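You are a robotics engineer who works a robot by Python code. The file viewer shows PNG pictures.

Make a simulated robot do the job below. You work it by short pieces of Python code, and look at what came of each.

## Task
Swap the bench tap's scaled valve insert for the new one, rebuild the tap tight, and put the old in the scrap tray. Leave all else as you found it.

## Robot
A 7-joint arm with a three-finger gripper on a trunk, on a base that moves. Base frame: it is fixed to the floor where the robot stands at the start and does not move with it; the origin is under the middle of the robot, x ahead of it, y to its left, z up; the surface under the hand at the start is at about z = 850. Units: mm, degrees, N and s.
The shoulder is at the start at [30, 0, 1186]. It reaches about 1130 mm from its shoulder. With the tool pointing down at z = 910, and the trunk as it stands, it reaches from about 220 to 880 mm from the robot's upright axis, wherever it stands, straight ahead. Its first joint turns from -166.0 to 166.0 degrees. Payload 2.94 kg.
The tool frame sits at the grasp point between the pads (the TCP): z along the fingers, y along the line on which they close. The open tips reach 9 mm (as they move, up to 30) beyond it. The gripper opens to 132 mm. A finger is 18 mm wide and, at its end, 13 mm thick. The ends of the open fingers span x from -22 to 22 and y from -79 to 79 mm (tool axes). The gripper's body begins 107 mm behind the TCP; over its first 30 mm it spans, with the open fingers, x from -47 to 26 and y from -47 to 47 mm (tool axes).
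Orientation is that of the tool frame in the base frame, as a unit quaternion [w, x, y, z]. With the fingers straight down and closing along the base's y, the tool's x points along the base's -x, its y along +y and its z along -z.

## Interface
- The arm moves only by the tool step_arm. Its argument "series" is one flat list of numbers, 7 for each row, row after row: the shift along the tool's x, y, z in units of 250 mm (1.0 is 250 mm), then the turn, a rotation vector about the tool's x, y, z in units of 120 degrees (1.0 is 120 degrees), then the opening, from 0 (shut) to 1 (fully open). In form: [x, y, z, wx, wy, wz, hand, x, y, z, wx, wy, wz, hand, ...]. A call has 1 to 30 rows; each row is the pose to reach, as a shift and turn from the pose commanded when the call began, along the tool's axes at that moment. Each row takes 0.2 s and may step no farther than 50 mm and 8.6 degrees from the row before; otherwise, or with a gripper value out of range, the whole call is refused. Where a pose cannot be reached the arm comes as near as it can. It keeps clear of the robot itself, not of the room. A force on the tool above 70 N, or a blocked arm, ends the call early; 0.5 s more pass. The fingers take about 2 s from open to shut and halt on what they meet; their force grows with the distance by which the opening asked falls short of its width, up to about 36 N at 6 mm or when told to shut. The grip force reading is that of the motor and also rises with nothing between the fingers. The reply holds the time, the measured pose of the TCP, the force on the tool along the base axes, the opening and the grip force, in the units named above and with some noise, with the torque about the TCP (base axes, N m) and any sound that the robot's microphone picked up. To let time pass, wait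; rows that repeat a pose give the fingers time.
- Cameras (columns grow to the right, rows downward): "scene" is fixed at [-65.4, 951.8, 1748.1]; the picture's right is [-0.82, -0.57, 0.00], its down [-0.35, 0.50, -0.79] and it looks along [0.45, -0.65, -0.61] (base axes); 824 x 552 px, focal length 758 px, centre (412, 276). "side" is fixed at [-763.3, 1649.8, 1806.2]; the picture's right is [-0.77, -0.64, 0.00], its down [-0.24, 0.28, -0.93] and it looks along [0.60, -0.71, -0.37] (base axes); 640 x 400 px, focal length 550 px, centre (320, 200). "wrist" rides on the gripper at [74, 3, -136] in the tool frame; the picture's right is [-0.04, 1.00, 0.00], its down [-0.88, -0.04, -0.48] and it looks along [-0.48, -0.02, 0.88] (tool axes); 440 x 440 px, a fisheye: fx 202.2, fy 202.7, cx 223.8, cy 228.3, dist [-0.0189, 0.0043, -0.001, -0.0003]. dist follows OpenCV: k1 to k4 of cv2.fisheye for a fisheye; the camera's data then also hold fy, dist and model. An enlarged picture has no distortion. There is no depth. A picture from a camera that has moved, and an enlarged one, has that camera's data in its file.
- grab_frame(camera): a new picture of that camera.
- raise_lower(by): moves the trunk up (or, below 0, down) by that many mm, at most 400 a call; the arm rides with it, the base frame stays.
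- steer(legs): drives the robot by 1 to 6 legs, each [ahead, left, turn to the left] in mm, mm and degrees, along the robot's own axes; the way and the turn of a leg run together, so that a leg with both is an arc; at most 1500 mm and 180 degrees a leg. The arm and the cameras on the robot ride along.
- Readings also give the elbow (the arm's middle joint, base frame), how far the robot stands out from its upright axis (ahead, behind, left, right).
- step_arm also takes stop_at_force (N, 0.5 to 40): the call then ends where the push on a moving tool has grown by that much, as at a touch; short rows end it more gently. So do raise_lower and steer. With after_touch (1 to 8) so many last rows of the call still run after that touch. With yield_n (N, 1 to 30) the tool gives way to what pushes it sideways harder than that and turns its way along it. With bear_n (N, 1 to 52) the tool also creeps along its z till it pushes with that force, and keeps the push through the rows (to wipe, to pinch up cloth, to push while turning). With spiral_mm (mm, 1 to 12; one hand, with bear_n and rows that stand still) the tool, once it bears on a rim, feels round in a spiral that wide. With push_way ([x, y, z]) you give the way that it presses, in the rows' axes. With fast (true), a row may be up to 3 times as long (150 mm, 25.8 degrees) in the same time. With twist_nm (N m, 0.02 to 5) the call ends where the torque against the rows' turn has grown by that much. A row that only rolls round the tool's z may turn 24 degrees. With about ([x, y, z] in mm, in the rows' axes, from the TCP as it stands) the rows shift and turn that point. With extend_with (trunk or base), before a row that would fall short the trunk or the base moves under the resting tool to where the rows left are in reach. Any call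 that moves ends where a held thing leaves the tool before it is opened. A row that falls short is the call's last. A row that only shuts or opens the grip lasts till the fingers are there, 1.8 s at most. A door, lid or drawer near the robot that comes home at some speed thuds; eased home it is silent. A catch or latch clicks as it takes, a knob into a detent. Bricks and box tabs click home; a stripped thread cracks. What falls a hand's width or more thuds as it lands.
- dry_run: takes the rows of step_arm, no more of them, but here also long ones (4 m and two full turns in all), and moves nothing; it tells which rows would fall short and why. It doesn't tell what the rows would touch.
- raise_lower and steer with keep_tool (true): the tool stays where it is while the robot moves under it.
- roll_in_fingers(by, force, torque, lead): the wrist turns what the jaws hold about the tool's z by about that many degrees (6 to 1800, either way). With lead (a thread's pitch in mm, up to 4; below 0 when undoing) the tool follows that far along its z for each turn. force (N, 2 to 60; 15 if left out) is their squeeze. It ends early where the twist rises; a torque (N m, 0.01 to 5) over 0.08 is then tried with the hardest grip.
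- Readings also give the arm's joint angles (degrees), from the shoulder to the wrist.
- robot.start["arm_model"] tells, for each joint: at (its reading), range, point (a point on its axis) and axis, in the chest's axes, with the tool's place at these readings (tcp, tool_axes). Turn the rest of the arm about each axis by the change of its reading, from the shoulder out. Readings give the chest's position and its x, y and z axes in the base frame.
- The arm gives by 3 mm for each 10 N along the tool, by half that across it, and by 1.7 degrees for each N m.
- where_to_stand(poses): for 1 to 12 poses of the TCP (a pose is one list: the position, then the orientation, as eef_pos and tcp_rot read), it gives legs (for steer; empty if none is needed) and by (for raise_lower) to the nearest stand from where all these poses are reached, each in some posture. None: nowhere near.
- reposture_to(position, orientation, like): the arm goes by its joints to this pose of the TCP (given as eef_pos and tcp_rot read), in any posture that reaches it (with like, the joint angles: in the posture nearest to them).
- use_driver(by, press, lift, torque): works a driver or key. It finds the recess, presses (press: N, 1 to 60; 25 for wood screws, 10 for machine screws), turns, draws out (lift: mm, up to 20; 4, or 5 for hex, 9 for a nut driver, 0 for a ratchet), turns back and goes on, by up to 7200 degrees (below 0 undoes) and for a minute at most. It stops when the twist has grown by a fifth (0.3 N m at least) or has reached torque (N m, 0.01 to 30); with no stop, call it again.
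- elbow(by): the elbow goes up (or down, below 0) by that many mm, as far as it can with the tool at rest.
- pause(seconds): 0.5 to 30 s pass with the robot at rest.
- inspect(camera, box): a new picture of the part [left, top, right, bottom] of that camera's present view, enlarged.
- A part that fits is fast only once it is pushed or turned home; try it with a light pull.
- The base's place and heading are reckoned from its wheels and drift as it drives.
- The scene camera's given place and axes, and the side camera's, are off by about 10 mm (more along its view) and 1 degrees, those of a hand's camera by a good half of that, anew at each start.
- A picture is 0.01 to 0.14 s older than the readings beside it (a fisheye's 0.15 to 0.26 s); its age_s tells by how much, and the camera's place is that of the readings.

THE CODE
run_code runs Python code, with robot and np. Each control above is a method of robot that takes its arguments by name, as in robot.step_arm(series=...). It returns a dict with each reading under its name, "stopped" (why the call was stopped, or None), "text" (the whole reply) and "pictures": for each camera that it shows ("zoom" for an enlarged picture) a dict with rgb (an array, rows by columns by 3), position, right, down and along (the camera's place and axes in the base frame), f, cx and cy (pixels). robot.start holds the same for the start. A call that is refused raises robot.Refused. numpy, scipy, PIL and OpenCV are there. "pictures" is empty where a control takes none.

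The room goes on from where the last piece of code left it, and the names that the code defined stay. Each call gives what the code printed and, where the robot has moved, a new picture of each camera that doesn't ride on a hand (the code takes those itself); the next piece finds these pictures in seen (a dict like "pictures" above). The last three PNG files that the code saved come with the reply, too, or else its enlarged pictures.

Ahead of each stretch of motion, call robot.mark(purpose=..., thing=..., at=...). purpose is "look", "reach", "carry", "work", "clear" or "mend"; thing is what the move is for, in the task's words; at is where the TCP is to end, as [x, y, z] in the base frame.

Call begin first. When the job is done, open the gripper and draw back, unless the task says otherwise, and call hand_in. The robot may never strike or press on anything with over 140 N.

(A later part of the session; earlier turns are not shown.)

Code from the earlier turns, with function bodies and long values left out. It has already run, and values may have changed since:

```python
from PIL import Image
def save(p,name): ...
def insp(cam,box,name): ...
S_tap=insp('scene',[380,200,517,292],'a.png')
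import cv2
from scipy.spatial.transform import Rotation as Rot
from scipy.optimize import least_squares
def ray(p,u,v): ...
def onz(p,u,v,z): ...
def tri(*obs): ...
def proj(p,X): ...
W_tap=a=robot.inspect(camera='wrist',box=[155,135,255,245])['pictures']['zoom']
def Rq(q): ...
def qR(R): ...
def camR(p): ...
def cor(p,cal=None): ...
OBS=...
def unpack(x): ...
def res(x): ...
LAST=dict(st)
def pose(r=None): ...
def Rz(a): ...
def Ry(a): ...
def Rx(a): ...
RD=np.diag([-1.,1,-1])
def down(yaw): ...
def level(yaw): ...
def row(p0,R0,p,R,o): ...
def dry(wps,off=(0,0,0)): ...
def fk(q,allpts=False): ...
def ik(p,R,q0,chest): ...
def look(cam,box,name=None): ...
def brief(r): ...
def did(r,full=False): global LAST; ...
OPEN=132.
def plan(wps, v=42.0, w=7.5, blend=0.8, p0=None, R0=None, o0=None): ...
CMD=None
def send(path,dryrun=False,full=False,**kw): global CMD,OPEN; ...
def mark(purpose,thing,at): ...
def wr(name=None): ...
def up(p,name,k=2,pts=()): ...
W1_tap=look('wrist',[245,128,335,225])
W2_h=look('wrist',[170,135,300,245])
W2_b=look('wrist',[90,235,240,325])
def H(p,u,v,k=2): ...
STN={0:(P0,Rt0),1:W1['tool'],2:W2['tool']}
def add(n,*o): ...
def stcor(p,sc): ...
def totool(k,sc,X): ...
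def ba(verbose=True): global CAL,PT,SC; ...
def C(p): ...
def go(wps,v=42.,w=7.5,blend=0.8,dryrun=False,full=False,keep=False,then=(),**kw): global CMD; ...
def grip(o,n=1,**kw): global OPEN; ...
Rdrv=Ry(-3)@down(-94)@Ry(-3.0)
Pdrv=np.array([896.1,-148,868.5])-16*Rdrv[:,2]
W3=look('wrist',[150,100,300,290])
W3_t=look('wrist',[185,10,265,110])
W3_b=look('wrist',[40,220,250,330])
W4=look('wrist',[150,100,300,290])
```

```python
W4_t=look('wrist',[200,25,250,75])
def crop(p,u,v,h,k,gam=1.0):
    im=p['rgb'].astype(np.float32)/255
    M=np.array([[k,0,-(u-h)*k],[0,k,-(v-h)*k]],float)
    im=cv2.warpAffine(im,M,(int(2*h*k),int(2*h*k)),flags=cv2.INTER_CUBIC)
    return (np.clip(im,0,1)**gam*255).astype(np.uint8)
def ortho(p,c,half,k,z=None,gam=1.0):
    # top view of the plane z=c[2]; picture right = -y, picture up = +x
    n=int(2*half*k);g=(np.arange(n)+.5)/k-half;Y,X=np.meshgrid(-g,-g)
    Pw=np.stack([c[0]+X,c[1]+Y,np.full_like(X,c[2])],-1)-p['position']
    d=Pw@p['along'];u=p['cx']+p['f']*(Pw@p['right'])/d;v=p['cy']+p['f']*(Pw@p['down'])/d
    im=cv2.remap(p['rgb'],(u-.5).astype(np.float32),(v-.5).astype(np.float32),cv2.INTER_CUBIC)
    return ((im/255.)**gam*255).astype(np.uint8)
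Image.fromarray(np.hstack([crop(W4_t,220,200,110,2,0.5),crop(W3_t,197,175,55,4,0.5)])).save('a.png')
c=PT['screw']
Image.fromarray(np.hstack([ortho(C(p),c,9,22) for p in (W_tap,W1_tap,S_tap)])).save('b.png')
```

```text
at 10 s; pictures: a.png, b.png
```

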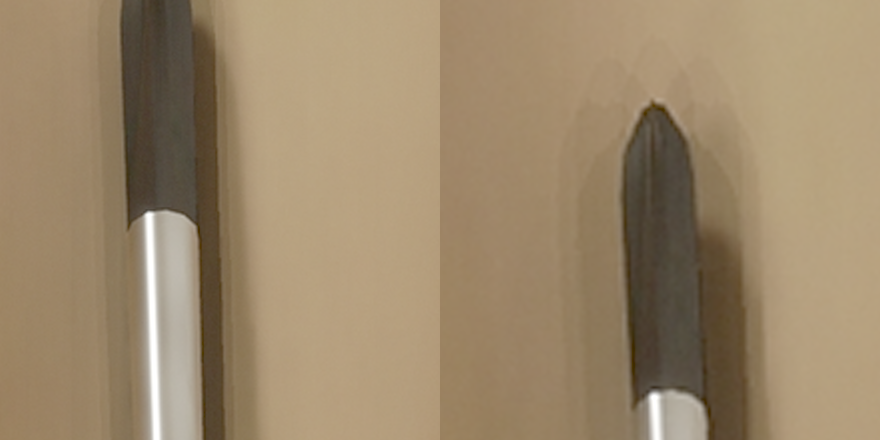

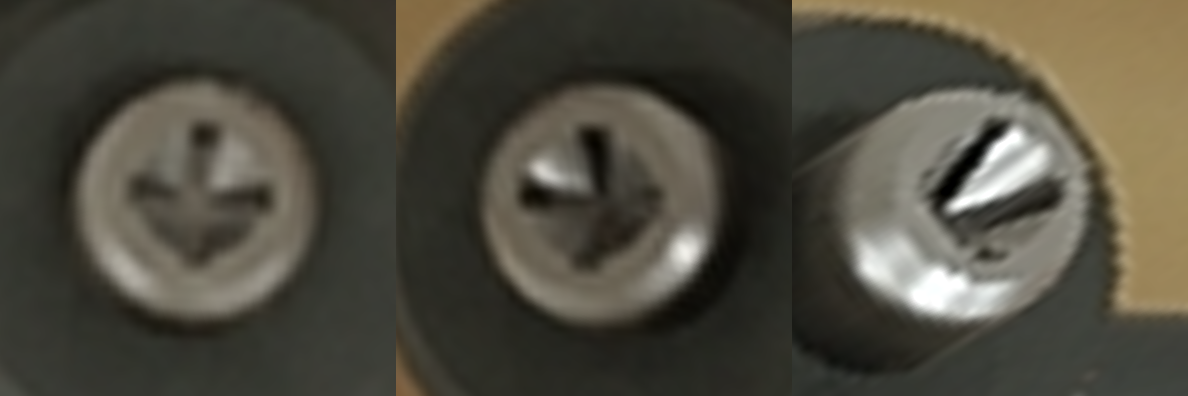

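```python
TIP=np.array([169,0,16.])
chest=np.array(LAST['chest position'])-[4,0,0]
q0=np.array(LAST['joint angles'])
pl=np.array([850,-150,1030.])
qa,e=ik(pl,Rdrv,q0,chest);print(qa,e)
Rh=level(-4);ph=PT['screw']+[0,0,22]-Rh@TIP;print(ph)
qb,e=ik(ph,Rh,np.array([-45,-8,48,125,50,-80,-10.]),chest);print(qb,e)
for t in np.linspace(0,1,11):
    p,R=fk(qa+(qb-qa)*t);print(round(t,1),p+chest,p+chest+R@TIP)
```

```text
[ -4.75  51.58   8.68  50.23  -3.53  67.21 100.12] 0.0008999555632198704
[ 506.24  -22.05 1202.48]
[-46.18 -13.62  43.76 130.06  51.94 -77.3  -15.54] 0.00042316683529156323
0.0 [ 850. -150. 1030.] [ 863.     17.52 1005.82]
0.1 [ 852.59  -67.98 1030.97] [ 828.09   99.64 1019.9 ]
0.2 [ 843.22    5.   1039.27] [ 787.23  164.96 1029.53]
0.3 [ 823.62   63.86 1053.05] [ 745.14  213.07 1033.18]
0.4 [ 795.56  105.09 1070.27] [ 705.2   243.28 1030.84]
0.5 [ 760.52  126.79 1089.21] [ 669.34  254.13 1023.73]
0.6 [ 719.51  128.63 1108.89] [ 638.02  243.59 1014.22]
0.7 [ 673.17  111.74 1129.2 ] [ 610.28  209.85 1005.75]
0.8 [ 621.93   78.52 1150.83] [ 583.91  152.38 1002.79]
0.9 [ 566.13   32.48 1174.91] [ 555.74   73.05 1010.4 ]
1.0 [ 506.24  -22.05 1202.48] [ 522.2   -23.16 1033.48]
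at 10 s; pictures: none, as the robot has not moved
```

```python
AX=np.array([17.8+26.7+4.5,-200.2-1.0])   # first joint's axis
def inplane(p,pitch,roll,dyaw=0):
    az=np.degrees(np.arctan2(p[1]-AX[1],p[0]-AX[0]))
    return Rz(az+dyaw)@Ry(-pitch)@RD@Rz(roll)
def swing(final_p,final_R):
    w=[((890,-147,935),Rdrv)]
    for p,pi,ro in [((872,-148,1000),8,92),((845,-145,1055),20,78),((805,-135,1105),35,60),((755,-120,1150),52,42),((695,-100,1185),68,25),((630,-75,1207),81,10)]:
        w.append((p,inplane(p,pi,ro)))
    return w+[(final_p,final_R)]
W=[(p,R,0) for p,R in swing(ph,Rh)]
path=plan(W,o0=0);q=q0
for p,R,o in path:
    q,e=ik(p,R,q,chest);print(p,p+R@TIP,q.round(0),round(e,1))
go(W,dryrun=True)
```

```text
[ 895.06 -147.38  885.78] [908.43  19.9  860.17] [ -5.  71.   6.  35.  -4.  66. 101.] 0.0
[ 892.88 -147.26  905.07] [905.86  20.16 880.16] [ -5.  69.   6.  37.  -4.  66. 100.] 0.0
[ 886.56 -147.28  943.29] [896.07  20.76 921.12] [-5. 63.  8. 42. -3. 64. 98.] 0.0
[ 876.29 -147.58  982.68] [876.73  21.23 964.75] [-4. 55. 10. 49. -1. 60. 94.] 0.0
[ 865.15 -147.15 1013.1 ] [852.49  21.2  995.3 ] [-4. 47. 13. 56. -1. 53. 89.] 0.0
[ 854.08 -145.97 1036.26] [ 826.76   20.09 1014.02] [-4. 40. 16. 63. -1. 46. 83.] 0.0
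[ 842.56 -144.13 1056.59] [ 801.39   17.93 1027.28] [-4. 33. 18. 69. -1. 39. 78.] 0.0
[ 830.17 -141.29 1073.49] [ 776.82   15.05 1034.4 ] [-5. 28. 21. 74. -1. 32. 73.] 0.0
[ 817.5  -138.12 1089.31] [ 753.67   10.97 1039.15] [-5. 23. 23. 80. -2. 25. 67.] 0.0
[ 804.32 -134.64 1104.55] [ 732.4     5.9  1042.15] [-5. 18. 25. 84. -2. 18. 62.] 0.0
[ 789.94 -130.48 1118.5 ] [ 713.48    0.48 1042.22] [-6. 13. 27. 89. -4. 11. 59.] 0.0
[ 775.08 -126.02 1131.92] [ 696.83   -5.59 1041.42] [ -6.   7.  31.  92. -11.   4.  61.] 0.0
[ 759.77 -121.36 1145.06] [ 682.15  -12.3  1040.67] [ -7.   7.  26. 101.   8.  -4.  36.] 0.0
[ 742.57 -115.84 1157.04] [ 668.73  -18.88 1038.87] [ -7.   3.  28. 105.   3. -12.  36.] 0.0
[ 723.92 -109.64 1168.13] [ 656.72  -25.42 1036.95] [ -8.  -0.  30. 109.   2. -19.  31.] 0.0
[ 704.78 -103.18 1178.93] [ 646.34  -32.11 1036.27] [ -9.  -3.  32. 113.   1. -27.  27.] 0.0
[ 683.55  -95.52 1188.51] [ 636.08  -37.97 1036.03] [-10.  -6.  34. 117.   1. -34.  22.] 0.0
[ 660.07  -86.56 1196.78] [ 625.54  -42.79 1036.44] [-11.  -9.  36. 120.   1. -42.  16.] 0.0
[ 634.21  -76.39 1203.59] [ 613.53  -45.45 1037.96] [-13. -12.  38. 123.   3. -49.  10.] 0.0
[ 600.66  -62.41 1205.64] [ 592.39  -41.32 1037.4 ] [-19. -14.  40. 127.  14. -56.   1.] 0.0
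[ 562.02  -45.91 1204.52] [ 564.36  -33.47 1035.23] [-30. -14.  40. 130.  30. -64.  -7.] 0.0
[ 526.29  -30.63 1203.21] [ 537.55  -26.68 1033.87] [-40. -13.  41. 131.  44. -73. -13.] 0.0
[ 508.43  -22.99 1202.56] [ 523.89  -23.54 1033.51] [-46. -12.  42. 131.  51. -77. -15.] 0.0
[ 506.24  -22.05 1202.48] [ 522.2   -23.16 1033.48] [-46. -12.  42. 131.  52. -78. -15.] 0.0
24 rows
every row is in reach
at 10 s; pictures: scene, side
```

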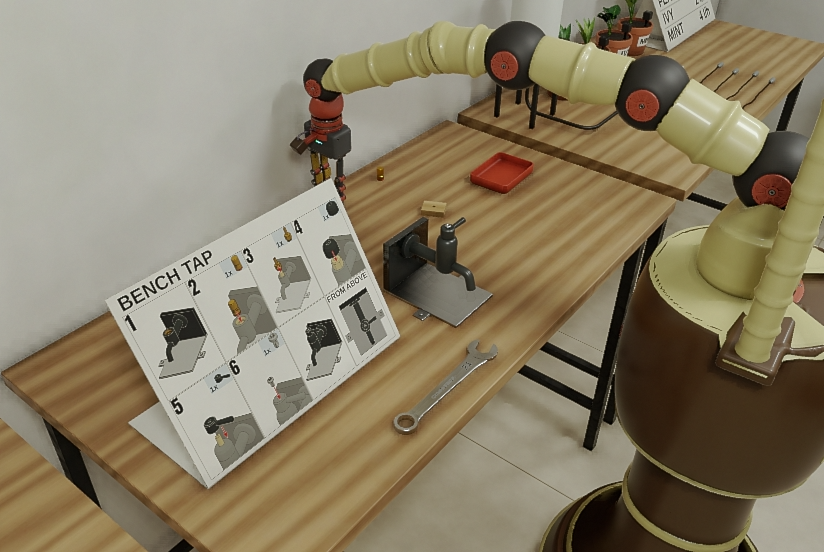

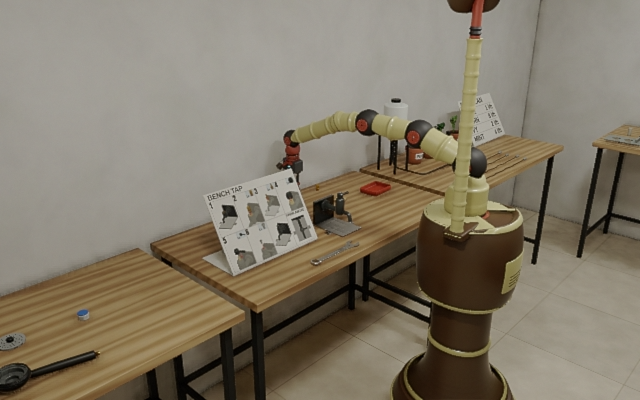

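```python
mark('carry','screwdriver',ph)
go(W,full=True)
W5=wr();up(W5,'a.png')
S5=look('scene',[385,160,522,252],'b.png')
```

```text
24 rows
time_s: 15.3
eef_pos: [507.1, -25.4, 1204.3]
tcp_rot: [0.705, 0.027, 0.709, -0.021]
force: [-0.3, 0.3, -1.0]
torque: [-0.04, 0.02, 0.02]
opening: 32.7
finger_force: 35.6
joint angles: [-45.0, -18.2, 49.1, 127.7, 51.3, -76.0, -15.9]
elbow: [105.0, -146.1, 1574.1]
joints allow a turn about the tool's z of: [210.0, -160.0]
trunk travel left (down, up): [-250.0, 290.0]
robot x, y, heading: [17.8, -200.2, 0.4]
stands out: [523.0, 277.0, 271.0, 270.0]
chest position: [21.1, -199.0, 1190.6]
chest axes: [[1.0, 0.005, -0.0022], [-0.005, 1.0, -0.0019], [0.0022, 0.0019, 1.0]]
   err [ 0.86 -3.35  1.82] [0.5  0.31 0.11]
at 15 s; pictures: scene, side, a.png, b.png
```

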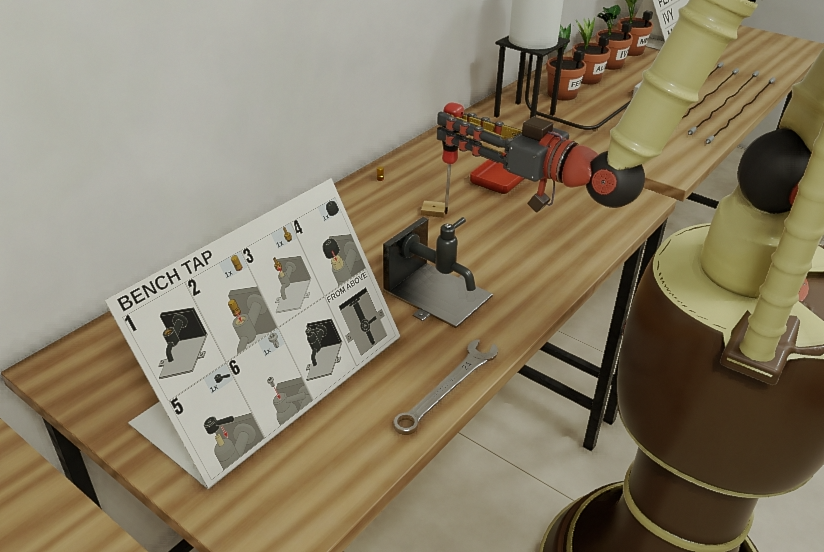

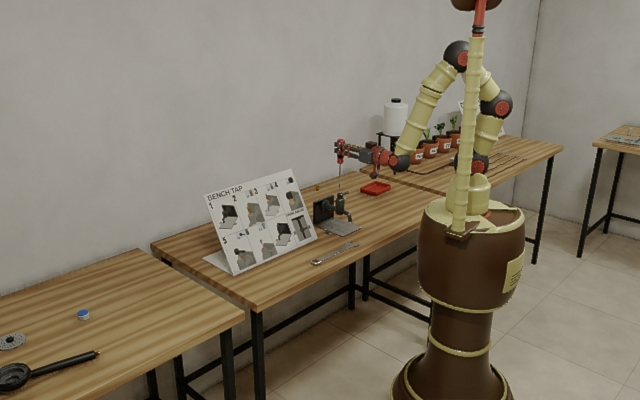

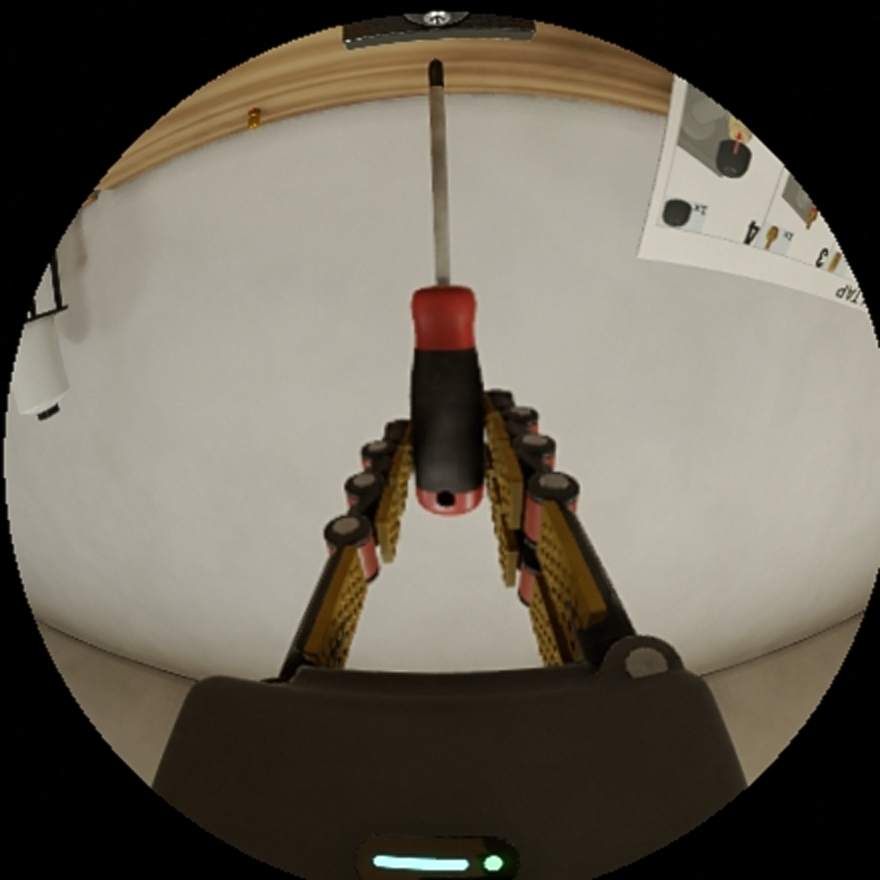

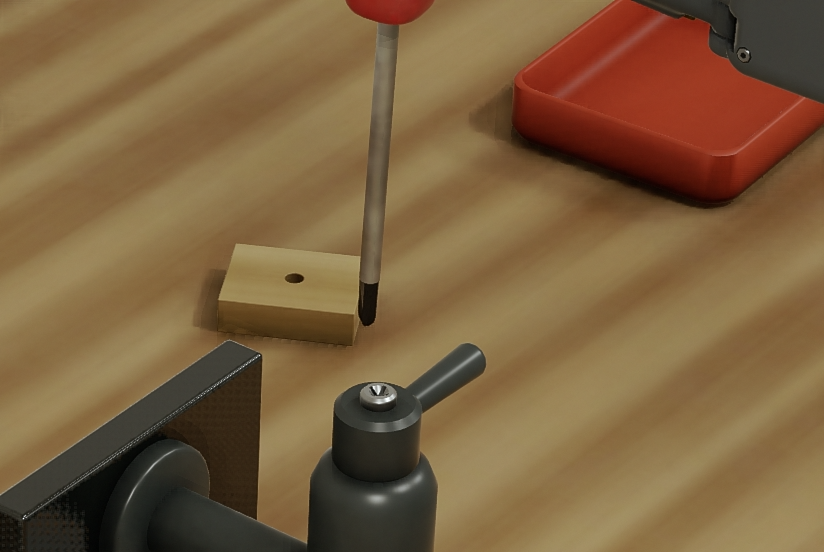

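```python
W5_t=look('wrist',[165,5,275,70]);up(W5_t,'a.png')
W5_s=look('wrist',[190,20,250,150]);up(W5_s,'b.png')
S5_h=look('scene',[420,90,557,182],'c.png')
D5=look('side',[295,135,401,215])
```

```text
at 15 s; pictures: a.png, b.png, c.png
```

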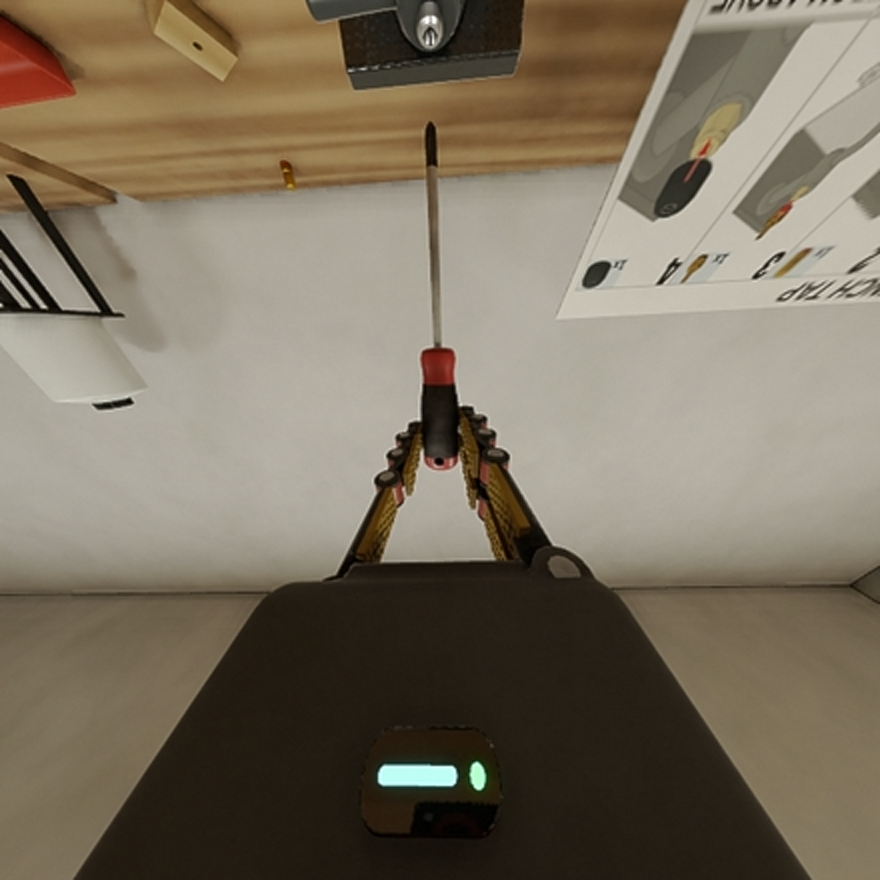

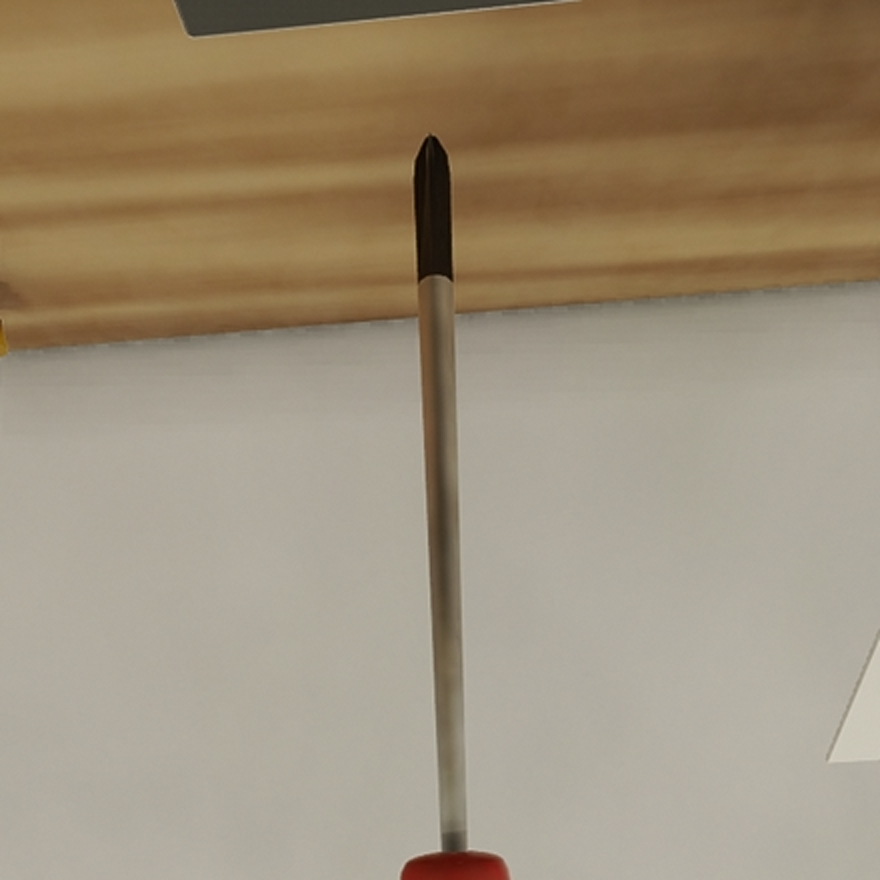

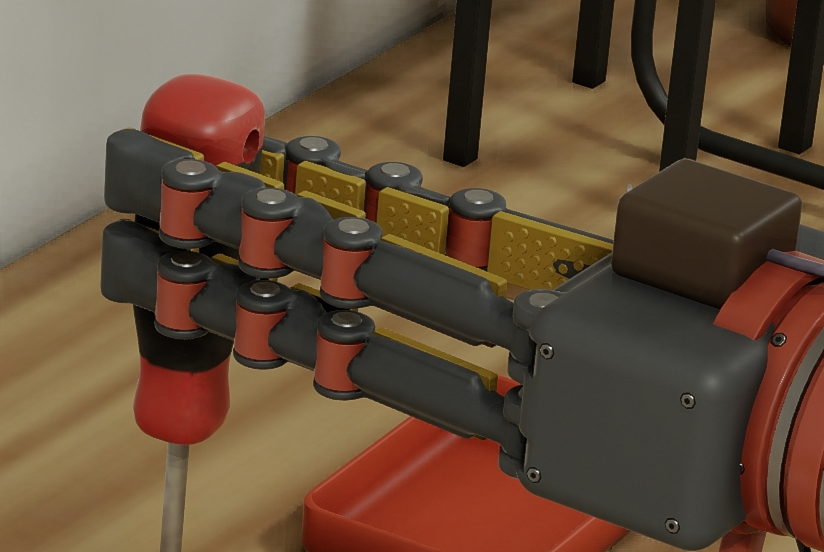

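```python
W5_z=look('wrist',[205,6,231,36]);up(W5_z,'a.png');print(W5_z['f'],W5_z['cx'],W5_z['cy'])
W5_h=look('wrist',[160,130,290,280]);up(W5_h,'b.png')
Image.fromarray(np.hstack([crop(S5,372,355,55,6,0.7),crop(D5,D5['rgb'].shape[1]/2-50,300,55,6,0.7)])).save('c.png')
```

```text
199.0 426.6 426.6
at 15 s; pictures: a.png, b.png, c.png
```

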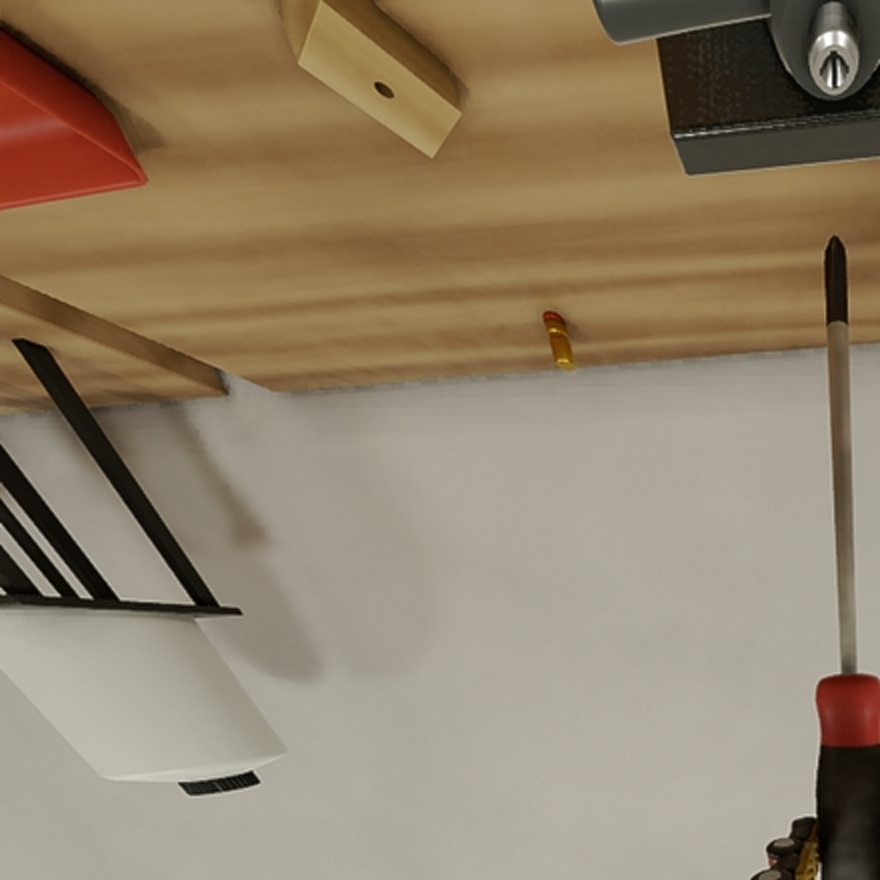

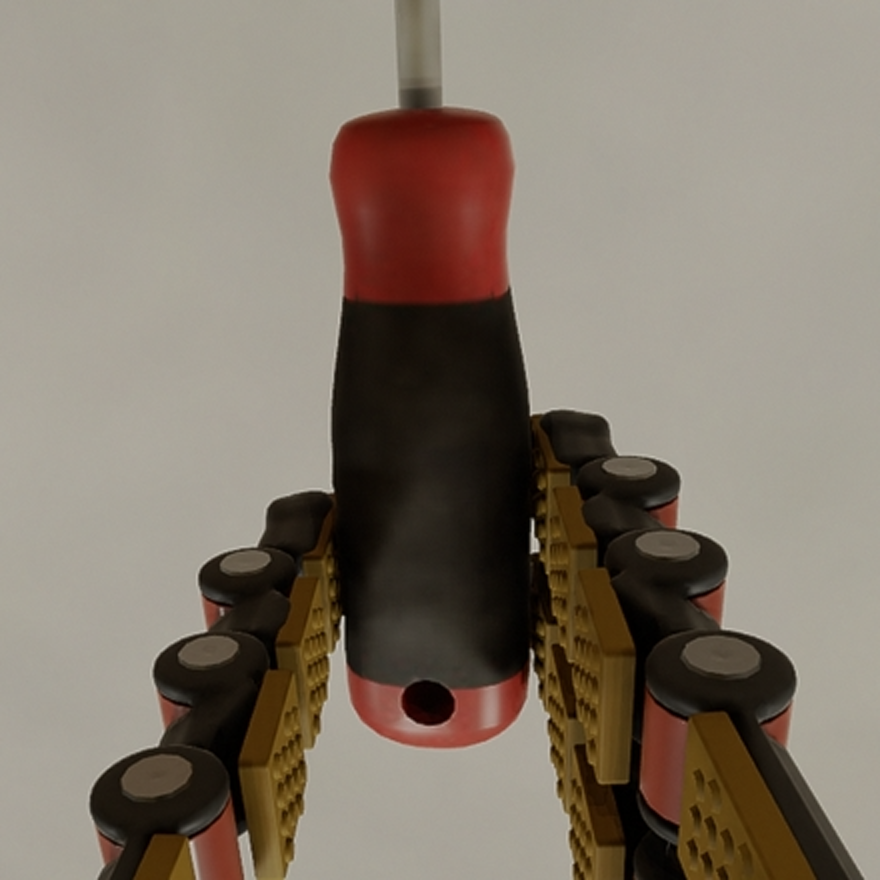

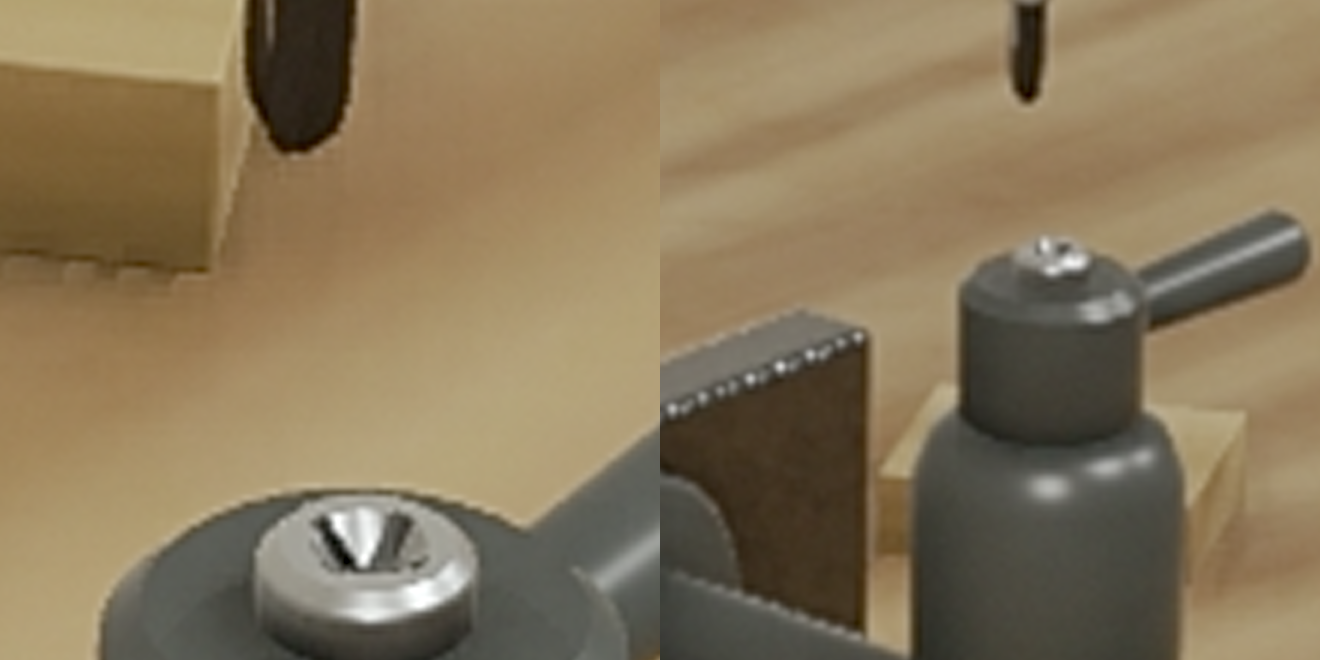

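```python
STN[3]=W3['tool'];STN[5]=W5['tool']
for p in (W3,W3_t,W3_b): p['stn']=3
for p in (W5_t,W5_s,W5_z,W5_h): p['stn']=5
OBS['screw']=[(W_tap,213,251),(S5,378.2,389.7),(D5,280.5,286.8),H(W1_tap,567,543),H(W5_z,835,70)]
add('dtip',H(W3_t,392,292));add('dhole',H(W3,438,703))
add('bh',H(W3_b,425,475),H(W5_z,384,90));add('b1',H(W3_b,496,476),H(W5_z,433,157));add('b2',H(W3_b,426,513),H(W5_z,298,63));add('b3',H(W3_b,354,471));add('b4',H(W3_b,427,432),H(W5_z,461,111))
add('ins',H(W3_b,816,519),H(W5_z,567,365));add('wt2',H(W5_z,687,174));add('wt4',H(W5_z,672,136));add('wt1',H(W5_t,513,74))
add('tip5',H(W5_s,431,135),H(W5_z,835,237),(S5,366.2,325),(D5,276.3,261.8))
add('hole5',H(W5_h,428,703),(S5_h,252,146))
add('blk5',H(W5_s,436,285),(S5,369.5,280))
ba()
for n in ('tip5','hole5','blk5'): print(n,totool(5,SC,PT[n]))
print(totool(3,SC,PT['dtip']),totool(3,SC,PT['dhole']))
```

```text
{'scene': array([-5.9 ,  6.64, 12.78,  0.75,  0.75, -0.8 ]), 'side': array([-1.86,  5.41, -5.1 ,  0.42,  0.22, -0.05]), 'wrist': array([  0.96,  -2.91, -12.34,   0.47,  -0.22,  -0.35])} cost 71.73023803668924
{0: array([ 0.09, -2.15,  0.42,  0.02, -0.07, -0.02]), 1: array([-0.03, -0.09,  0.01, -0.02,  0.02, -0.01]), 2: array([ 0.21,  1.81, -0.67,  0.06, -0.08,  0.  ]), 3: array([-0.9 , -0.14,  0.08, -0.01, -0.  , -0.  ]), 5: array([ 0.15, -0.08, -0.05, -0.05, -0.  , -0.01])}
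sd wrist [0.29 0.67 0.55 0.09 0.07 0.08]
screw [ 519.65  -21.68 1009.29] [0.62 0.57 0.57] [1.8, 1.4, 0.2, 0.3, 0.9] 
pc1 [452.71  42.1  852.59] [0.77 0.88 0.97] [0.1, 0.3, 1.0, 0.7] 
pc2 [445.88 -77.2  852.46] [0.73 0.81 0.99] [0.4, 1.2, 1.1, 0.7] 
bolt1 [523.15  50.49 853.98] [0.79 0.88 0.98] [0.9, 0.8, 1.6, 0.5] 
wt1 [621.71  32.4  957.63] [0.7  0.72 0.62] [0.5, 0.2, 0.7] 
wt2 [615.44 -87.57 957.72] [0.56 0.54 0.62] [0.3, 0.7, 0.2, 0.1, 1.0] 
wt3 [609.54  32.27 957.55] [0.72 0.77 0.62] [0.7, 0.6] 
wt4 [602.77 -86.71 957.56] [0.55 0.53 0.61] [0.8, 0.2, 0.1, 0.5, 0.2] 
ins [ 881.23 -307.23  880.23] [0.7  0.85 0.99] [0.9, 0.9, 0.6, 0.9, 0.7, 0.2, 1.0, 1.4, 0.5] 
ring [393.17 285.52 859.02] [1.03 1.34 0.99] [0.8, 0.3, 0.5, 1.0] 
j1 [374.48  45.07 853.86] [0.86 0.97 1.  ] [0.5, 0.1, 0.4] 
j2 [400.13  50.33 853.67] [0.9  1.   1.05] [0.7, 0.8, 1.8] 
tp1 [ 487.7   -61.89 1263.88] [0.83 0.92 0.73] [0.9, 2.3] [ 10.41 -82.86 -70.82]
tp2 [ 487.88  -60.8  1237.53] [0.76 0.81 0.69] [2.8, 0.6] [ 10.21 -81.73 -44.47]
tp3 [ 487.38  -59.81 1211.31] [0.78 0.8  0.68] [3.2, 0.6] [ 10.69 -80.69 -18.25]
fp1 [ 473.07  103.48 1264.35] [0.82 0.91 0.59] [0.3, 0.8] [ 25.11  82.5  -71.55]
fp2 [ 472.76  102.59 1237.54] [0.8  0.88 0.59] [0.5, 0.5] [ 25.4   81.66 -44.74]
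fp3 [ 472.77  101.73 1211.17] [0.79 0.86 0.59] [0.3, 0.3] [ 25.36  80.84 -18.36]
tt1 [ 487.69  -47.74 1182.95] [0.75 0.83 0.73] [0.7, 0.1] [ 10.37 -68.57  10.09]
tt2 [ 506.45  -47.27 1181.68] [0.8  0.83 0.79] [1.0, 1.3] [ -8.4  -68.09  11.34]
bolt2 [514.98 -94.58 854.01] [0.77 0.8  1.02] [0.6, 0.7] 
bh [ 700.88 -262.13  864.08] [0.6  0.69 0.74] [0.4, 0.7, 0.9, 0.2, 0.4] 
b1 [ 731.67 -269.8   863.68] [0.6  0.65 0.71] [0.7, 0.5, 0.3, 0.4, 0.6] 
b2 [ 686.75 -291.09  863.69] [0.59 0.7  0.71] [0.9, 0.3, 0.6, 0.6, 0.2] 
b3 [ 670.   -254.65  863.52] [0.61 0.65 0.74] [0.4, 0.6, 0.7, 0.2] 
b4 [ 715.12 -233.33  863.44] [0.59 0.66 0.74] [0.1, 0.7, 1.6, 0.8, 0.8] 
dtip [908.01  25.44 855.45] [0.66 0.85 1.09] [0.5, 0.5, 0.4, 0.4] 
dhole [ 892.98 -165.44  881.67] [0.55 0.71 1.  ] [0.9, 0.3, 0.9, 0.5, 1.1] 
t2p1 [ 844.41 -126.27 1013.34] [0.48 0.78 0.76] [0.9, 0.9] [  9.77 -45.26 -54.57]
t2p2 [ 846.28 -126.2   987.46] [0.53 0.81 0.8 ] [0.9, 2.5] [  9.7  -44.78 -28.63]
t2p3 [ 848.48 -126.4   961.36] [0.47 0.75 0.81] [0.3, 0.7, 2.3] [  9.38 -43.99  -2.46]
f2p1 [ 934.32 -113.35 1018.16] [0.63 0.84 0.9 ] [0.6, 1.9] [ 22.94  44.75 -54.48]
f2p2 [ 935.61 -113.29  992.35] [0.59 0.8  0.92] [0.4, 0.8] [ 22.87  44.65 -28.64]
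f2p3 [ 936.38 -113.34  966.18] [0.57 0.77 0.91] [0.5, 1.1] [22.69 44.   -2.47]
t2t [ 861.97 -128.58  932.06] [0.51 0.77 0.92] [0.9, 0.5, 2.2] [  7.07 -32.09  27.52]
f2t [ 925.88 -115.24  935.97] [0.59 0.78 0.99] [0.4, 0.5] [20.61 31.9  27.13]
tip5 [ 526.22  -23.38 1028.49] [0.66 0.47 0.7 ] [0.8, 0.4, 0.7, 0.7] 
hole5 [ 508.17  -26.16 1221.37] [0.63 0.52 0.63] [1.0, 0.7] 
blk5 [ 526.1   -23.47 1044.23] [0.67 0.5  0.69] [0.3, 0.5] 
tip5 [175.67   2.08  19.81]
hole5 [-17.13  -0.48   0.86]
blk5 [159.92   2.1   19.61]
[175.36  -0.24  18.82] [-17.3   -0.74   3.69]
at 15 s; pictures: none, as the robot has not moved
```

```python
def T4(p,R):
    T=np.eye(4);T[:3,:3]=R;T[:3,3]=p;return T
CH=[]   # (commanded pose relative to the chain's first, measured pose)
def cmd_est():
    if not CH: CH.append((np.eye(4),T4(*pose())))
    C0=CH[-1][1]@np.linalg.inv(CH[-1][0]);ch=CH[-6:]
    def Cx(x): return T4(x[:3],np.eye(3))@T4(ch[-1][1][:3,3],Rot.from_rotvec(np.radians(x[3:])).as_matrix())@T4(-ch[-1][1][:3,3],np.eye(3))@C0
    def f(x):
        r=[]
        for i,(D,M) in enumerate(ch):
            Cc=Cx(x)@D;w=0.75**(len(ch)-1-i)
            r+=list(w*(Cc[:3,3]-M[:3,3])/0.5)+list(w*np.degrees(Rot.from_matrix(Cc[:3,:3]@M[:3,:3].T).as_rotvec())/0.25)
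        return np.array(r)
    Cn=Cx(least_squares(f,np.zeros(6)).x)@CH[-1][0];return Cn[:3,3].copy(),Cn[:3,:3].copy()
def send(path,start,dryrun=False,full=False,contact=False,**kw):
    global OPEN
    p0,R0=start;r=None
    for i in range(0,len(path),30):
        ch=path[i:i+30];s=[float(x) for p,R,o in ch for x in row(p0,R0,p,R,o)]
        if dryrun: print(robot.dry_run(series=s)['text']);continue
        r=did(robot.step_arm(series=s,**kw),full);OPEN=ch[-1][2]
        if r['stopped'] or contact or any(k in kw for k in('bear_n','yield_n','after_touch')):
            CH.clear()
            if r['stopped'] or not contact: break
        else:
            if CH: CH.append((CH[-1][0]@np.linalg.inv(T4(p0,R0))@T4(*ch[-1][:2]),T4(*pose())))
        p0,R0=ch[-1][:2]
        print('   err',pose()[0]-p0,np.degrees(Rot.from_matrix(pose()[1]@R0.T).as_rotvec()))
    return r
def go(wps,v=42.,w=7.5,blend=0.8,dryrun=False,full=False,then=(),meas=False,**kw):
    s=cmd_est()
    if meas: s=pose()
    path=plan(wps,v,w,blend,*s)
    for o in then: path.append((path[-1][0],path[-1][1],o))
    print(len(path),'rows')
    return send(path,s,dryrun,full,**kw)
TIP=totool(5,SC,PT['tip5']);ax=TIP-np.array([-17.1,-0.5,16.5]);ax/=np.linalg.norm(ax)
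def align(a,b):
    c=np.cross(a,b);s=np.linalg.norm(c)
    return Rot.from_rotvec(c/max(s,1e-9)*np.arctan2(s,a@b)).as_matrix()
Afix=align(ax,np.array([1.,0,0]))
def drv(tip,yaw):
    R=level(yaw)@Afix;return np.array(tip)-R@TIP,R
SCR=PT['screw'].copy()
p,R=drv(SCR+[0,0,3],-4);mark('work','tap screw',p)
go([(p,R,0)],v=12)
def tipview():
    a=look('wrist',[200,14,238,60]);b=look('scene',[420,195,478,245])
    A=cv2.resize(a['rgb'],(880,880),interpolation=cv2.INTER_CUBIC);Image.fromarray(A).save('a.png');save(b,'b.png');return a,b
W6,S6=tipview();print(W6['f'],W6['cx'],W6['cy'])
```

```text
4 rows
t 16.3 pos [502.3, -19.1, 1186.7] q [0.702, 0.019, 0.711, -0.029] F [0.9, -0.3, -1.3] T [0.01, 0.0, 0.04] open 32.7 grip 35.6 stop None
   joints [-46.7, -16.4, 50.5, 126.8, 52.7, -77.6, -15.8]
   err [-0.62  1.13 -1.59] [-0.09 -0.28  0.11]
578.6 244.5 1085.3
at 16 s; pictures: scene, side, a.png, b.png
```

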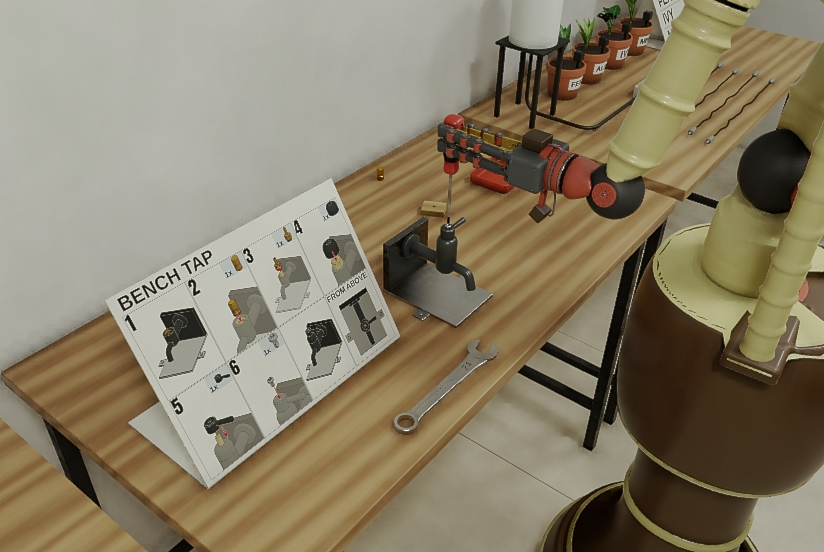

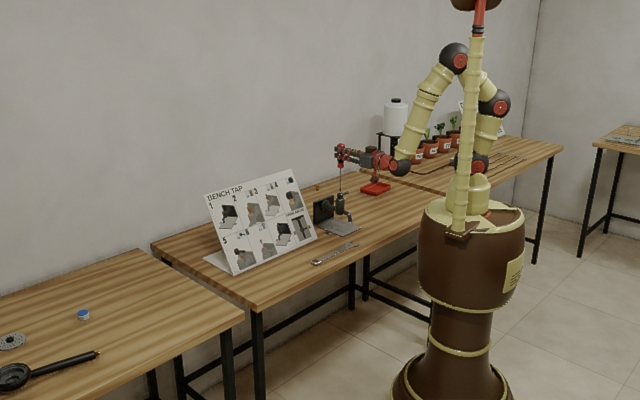

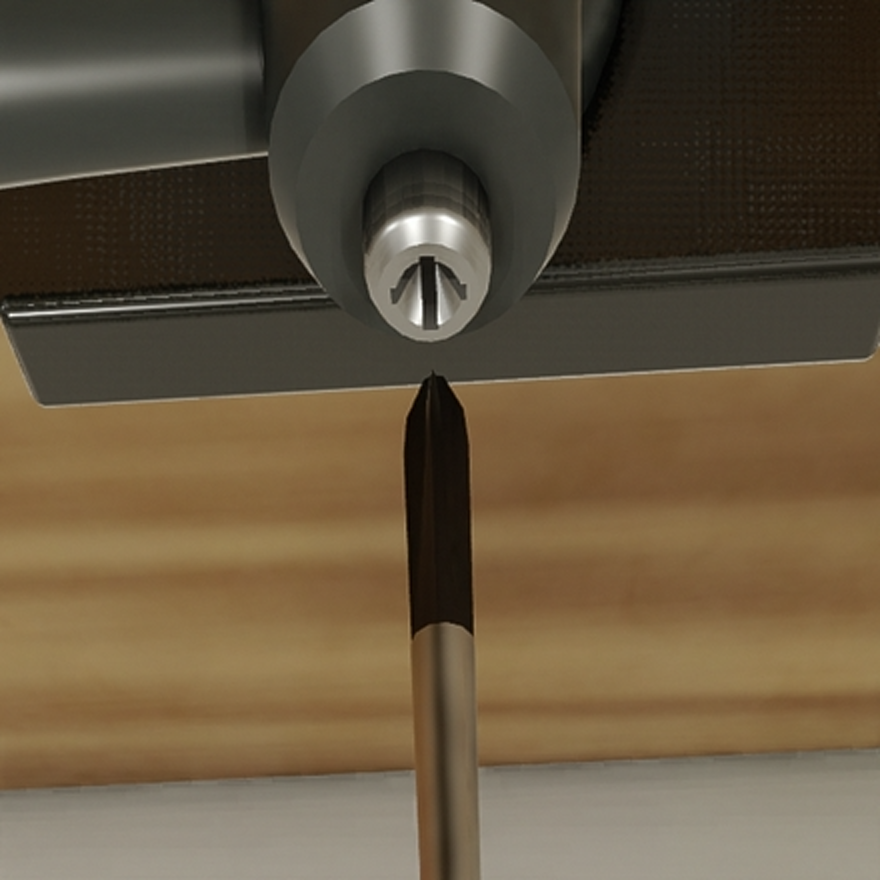

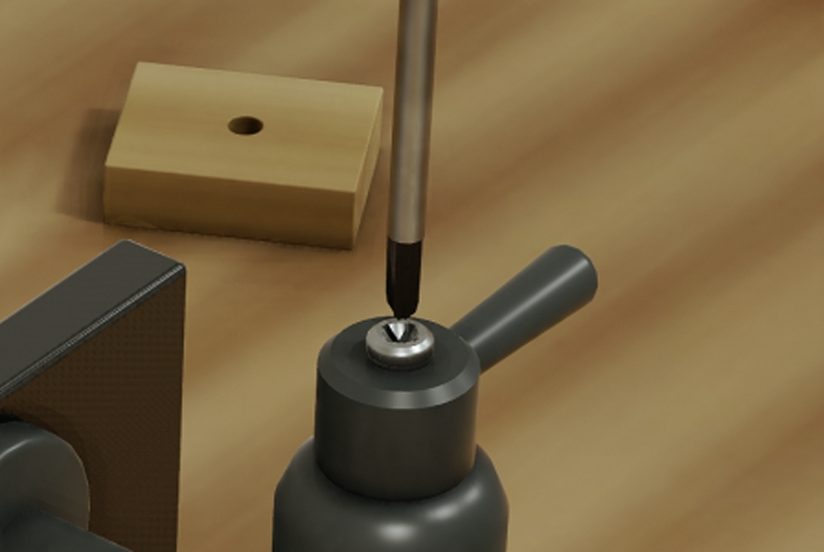

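```python
a,_=tri((cor(W6),433/2,372/2),(cor(S6),403,318));b,_=tri((cor(W6),429/2,293/2),(cor(S6),400,331));print(a,b,b-a)
p,R=pose();print('tip by pose',p+R@TIP)
d=b-a
tgt=p+[d[0],d[1],d[2]-7]
mark('work','tap screw',tgt)
go([(p+[d[0],d[1],-1],R,0),(tgt,R,0)],v=1.5,blend=0.3,meas=True,stop_at_force=7,full=True)
p,R=pose();print('tip by pose',p+R@TIP)
W7,S7=tipview()
```

```text
[ 518.86  -21.09 1011.27] [ 519.29  -21.49 1007.55] [ 0.42 -0.4  -3.72]
tip by pose [ 519.89  -20.77 1010.79]
8 rows
time_s: 18.3
eef_pos: [501.7, -19.9, 1180.5]
tcp_rot: [0.703, 0.02, 0.71, -0.028]
force: [0.0, 0.9, -0.6]
torque: [0.15, -0.04, 0.01]
opening: 32.7
finger_force: 36.2
joint angles: [-46.6, -15.9, 51.3, 126.5, 52.3, -78.3, -14.7]
elbow: [116.4, -127.9, 1563.6]
joints allow a turn about the tool's z of: [200.0, -160.0]
trunk travel left (down, up): [-256.0, 284.0]
robot x, y, heading: [17.8, -200.2, 0.4]
stands out: [517.0, 277.0, 272.0, 270.0]
chest position: [21.1, -198.6, 1190.6]
chest axes: [[1.0, 0.005, -0.0022], [-0.005, 1.0, -0.0022], [0.0021, 0.0022, 1.0]]
stopped in row 7: the force on the tool changed by as much as was asked; the commanded pose now lies on the row's line, as far along as the tool got
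tip by pose [ 519.8   -21.09 1004.64]
at 18 s; pictures: scene, side, a.png, b.png
```

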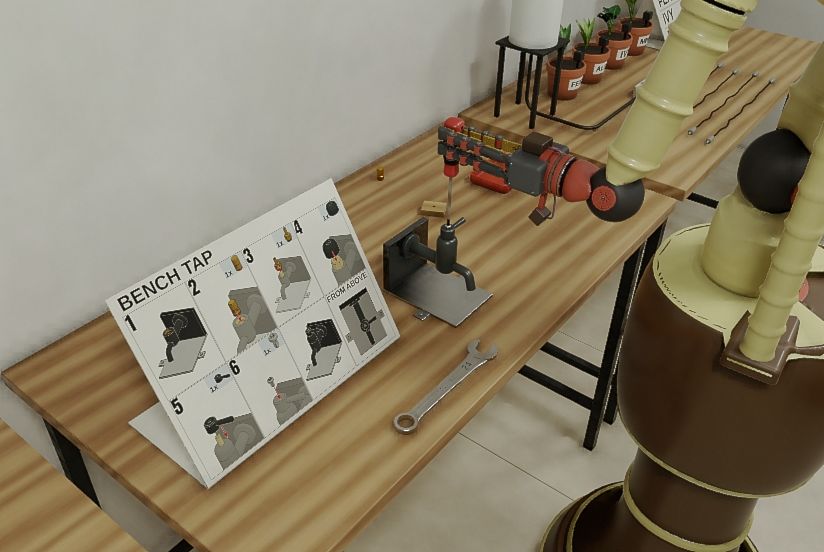

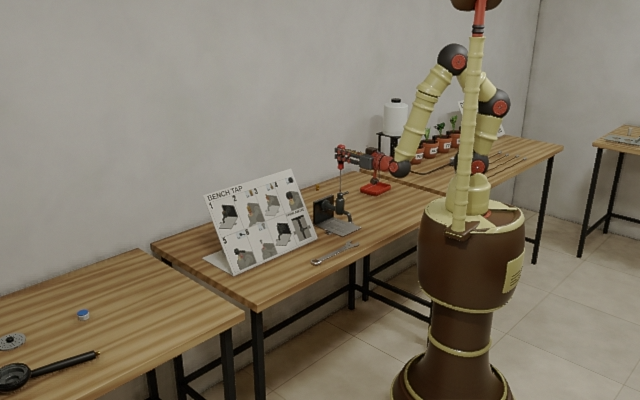

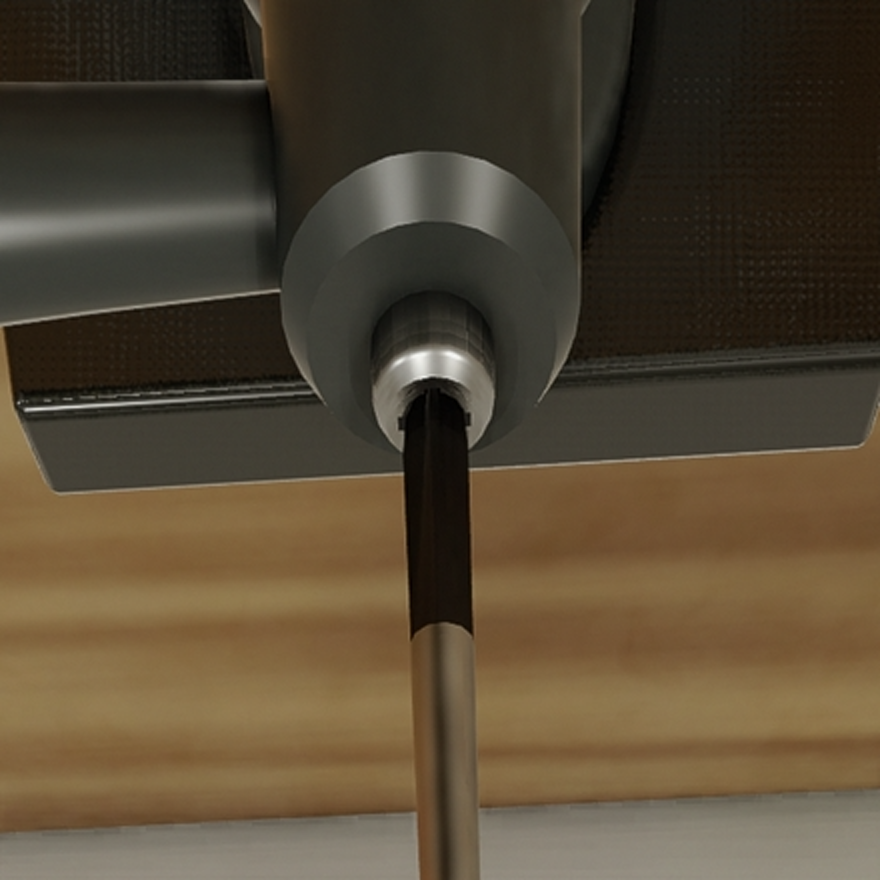

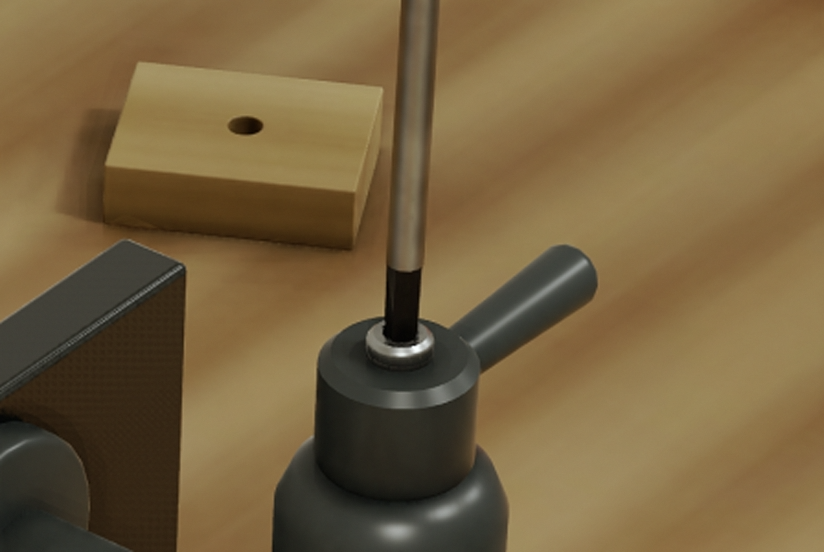

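```python
def turn(angles,about,press=None,hand=0,shift=None,full=False,**kw):
    p,R=pose();zt=R.T@[0,0,1.];s=[]
    for i,a in enumerate(angles):
        sh=np.zeros(3) if shift is None else R.T@np.array(shift[i])/250
        s+=list(sh)+list(zt*a/120)+[hand/132]
    if press: kw.update(bear_n=press,push_way=[float(x) for x in -zt])
    r=did(robot.step_arm(series=[float(x) for x in s],about=[float(x) for x in about],**kw),full);CH.clear()
    p,R=pose();a=p+R@about;Tq=np.array(r['torque'])+np.cross((p-a)/1000,r['force'])
    print('   point',a,'torque about it',Tq,'yaw z/x',np.degrees(np.arctan2(R[1,2],R[0,2])).round(1),np.degrees(np.arctan2(R[1,0],R[0,0])).round(1))
    return r
mark('work','tap screw',pose()[0])
r=turn([0,0,0,0,0,2,4,6,8,10,12],TIP,15,full=True)
W8,S8=tipview()
```

```text
time_s: 20.9
eef_pos: [502.2, -23.1, 1180.2]
tcp_rot: [0.705, -0.054, 0.706, 0.042]
force: [-0.6, 0.4, 13.6]
torque: [0.06, 0.02, -0.03]
opening: 32.7
finger_force: 35.4
joint angles: [-36.6, -19.8, 52.7, 130.9, 30.0, -75.8, -8.8]
elbow: [113.8, -151.8, 1568.0]
joints allow a turn about the tool's z of: [190.0, -170.0]
trunk travel left (down, up): [-256.0, 284.0]
robot x, y, heading: [17.8, -200.2, 0.4]
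stands out: [519.0, 277.0, 270.0, 270.0]
chest position: [19.3, -199.1, 1191.8]
chest axes: [[1.0, 0.005, -0.0006], [-0.005, 1.0, -0.0012], [0.0006, 0.0012, 1.0]]
   point [ 521.5   -21.34 1004.47] torque about it [-0.03  0.18 -0.04] yaw z/x 7.8 -90.9
at 21 s; pictures: scene, side, a.png, b.png
```

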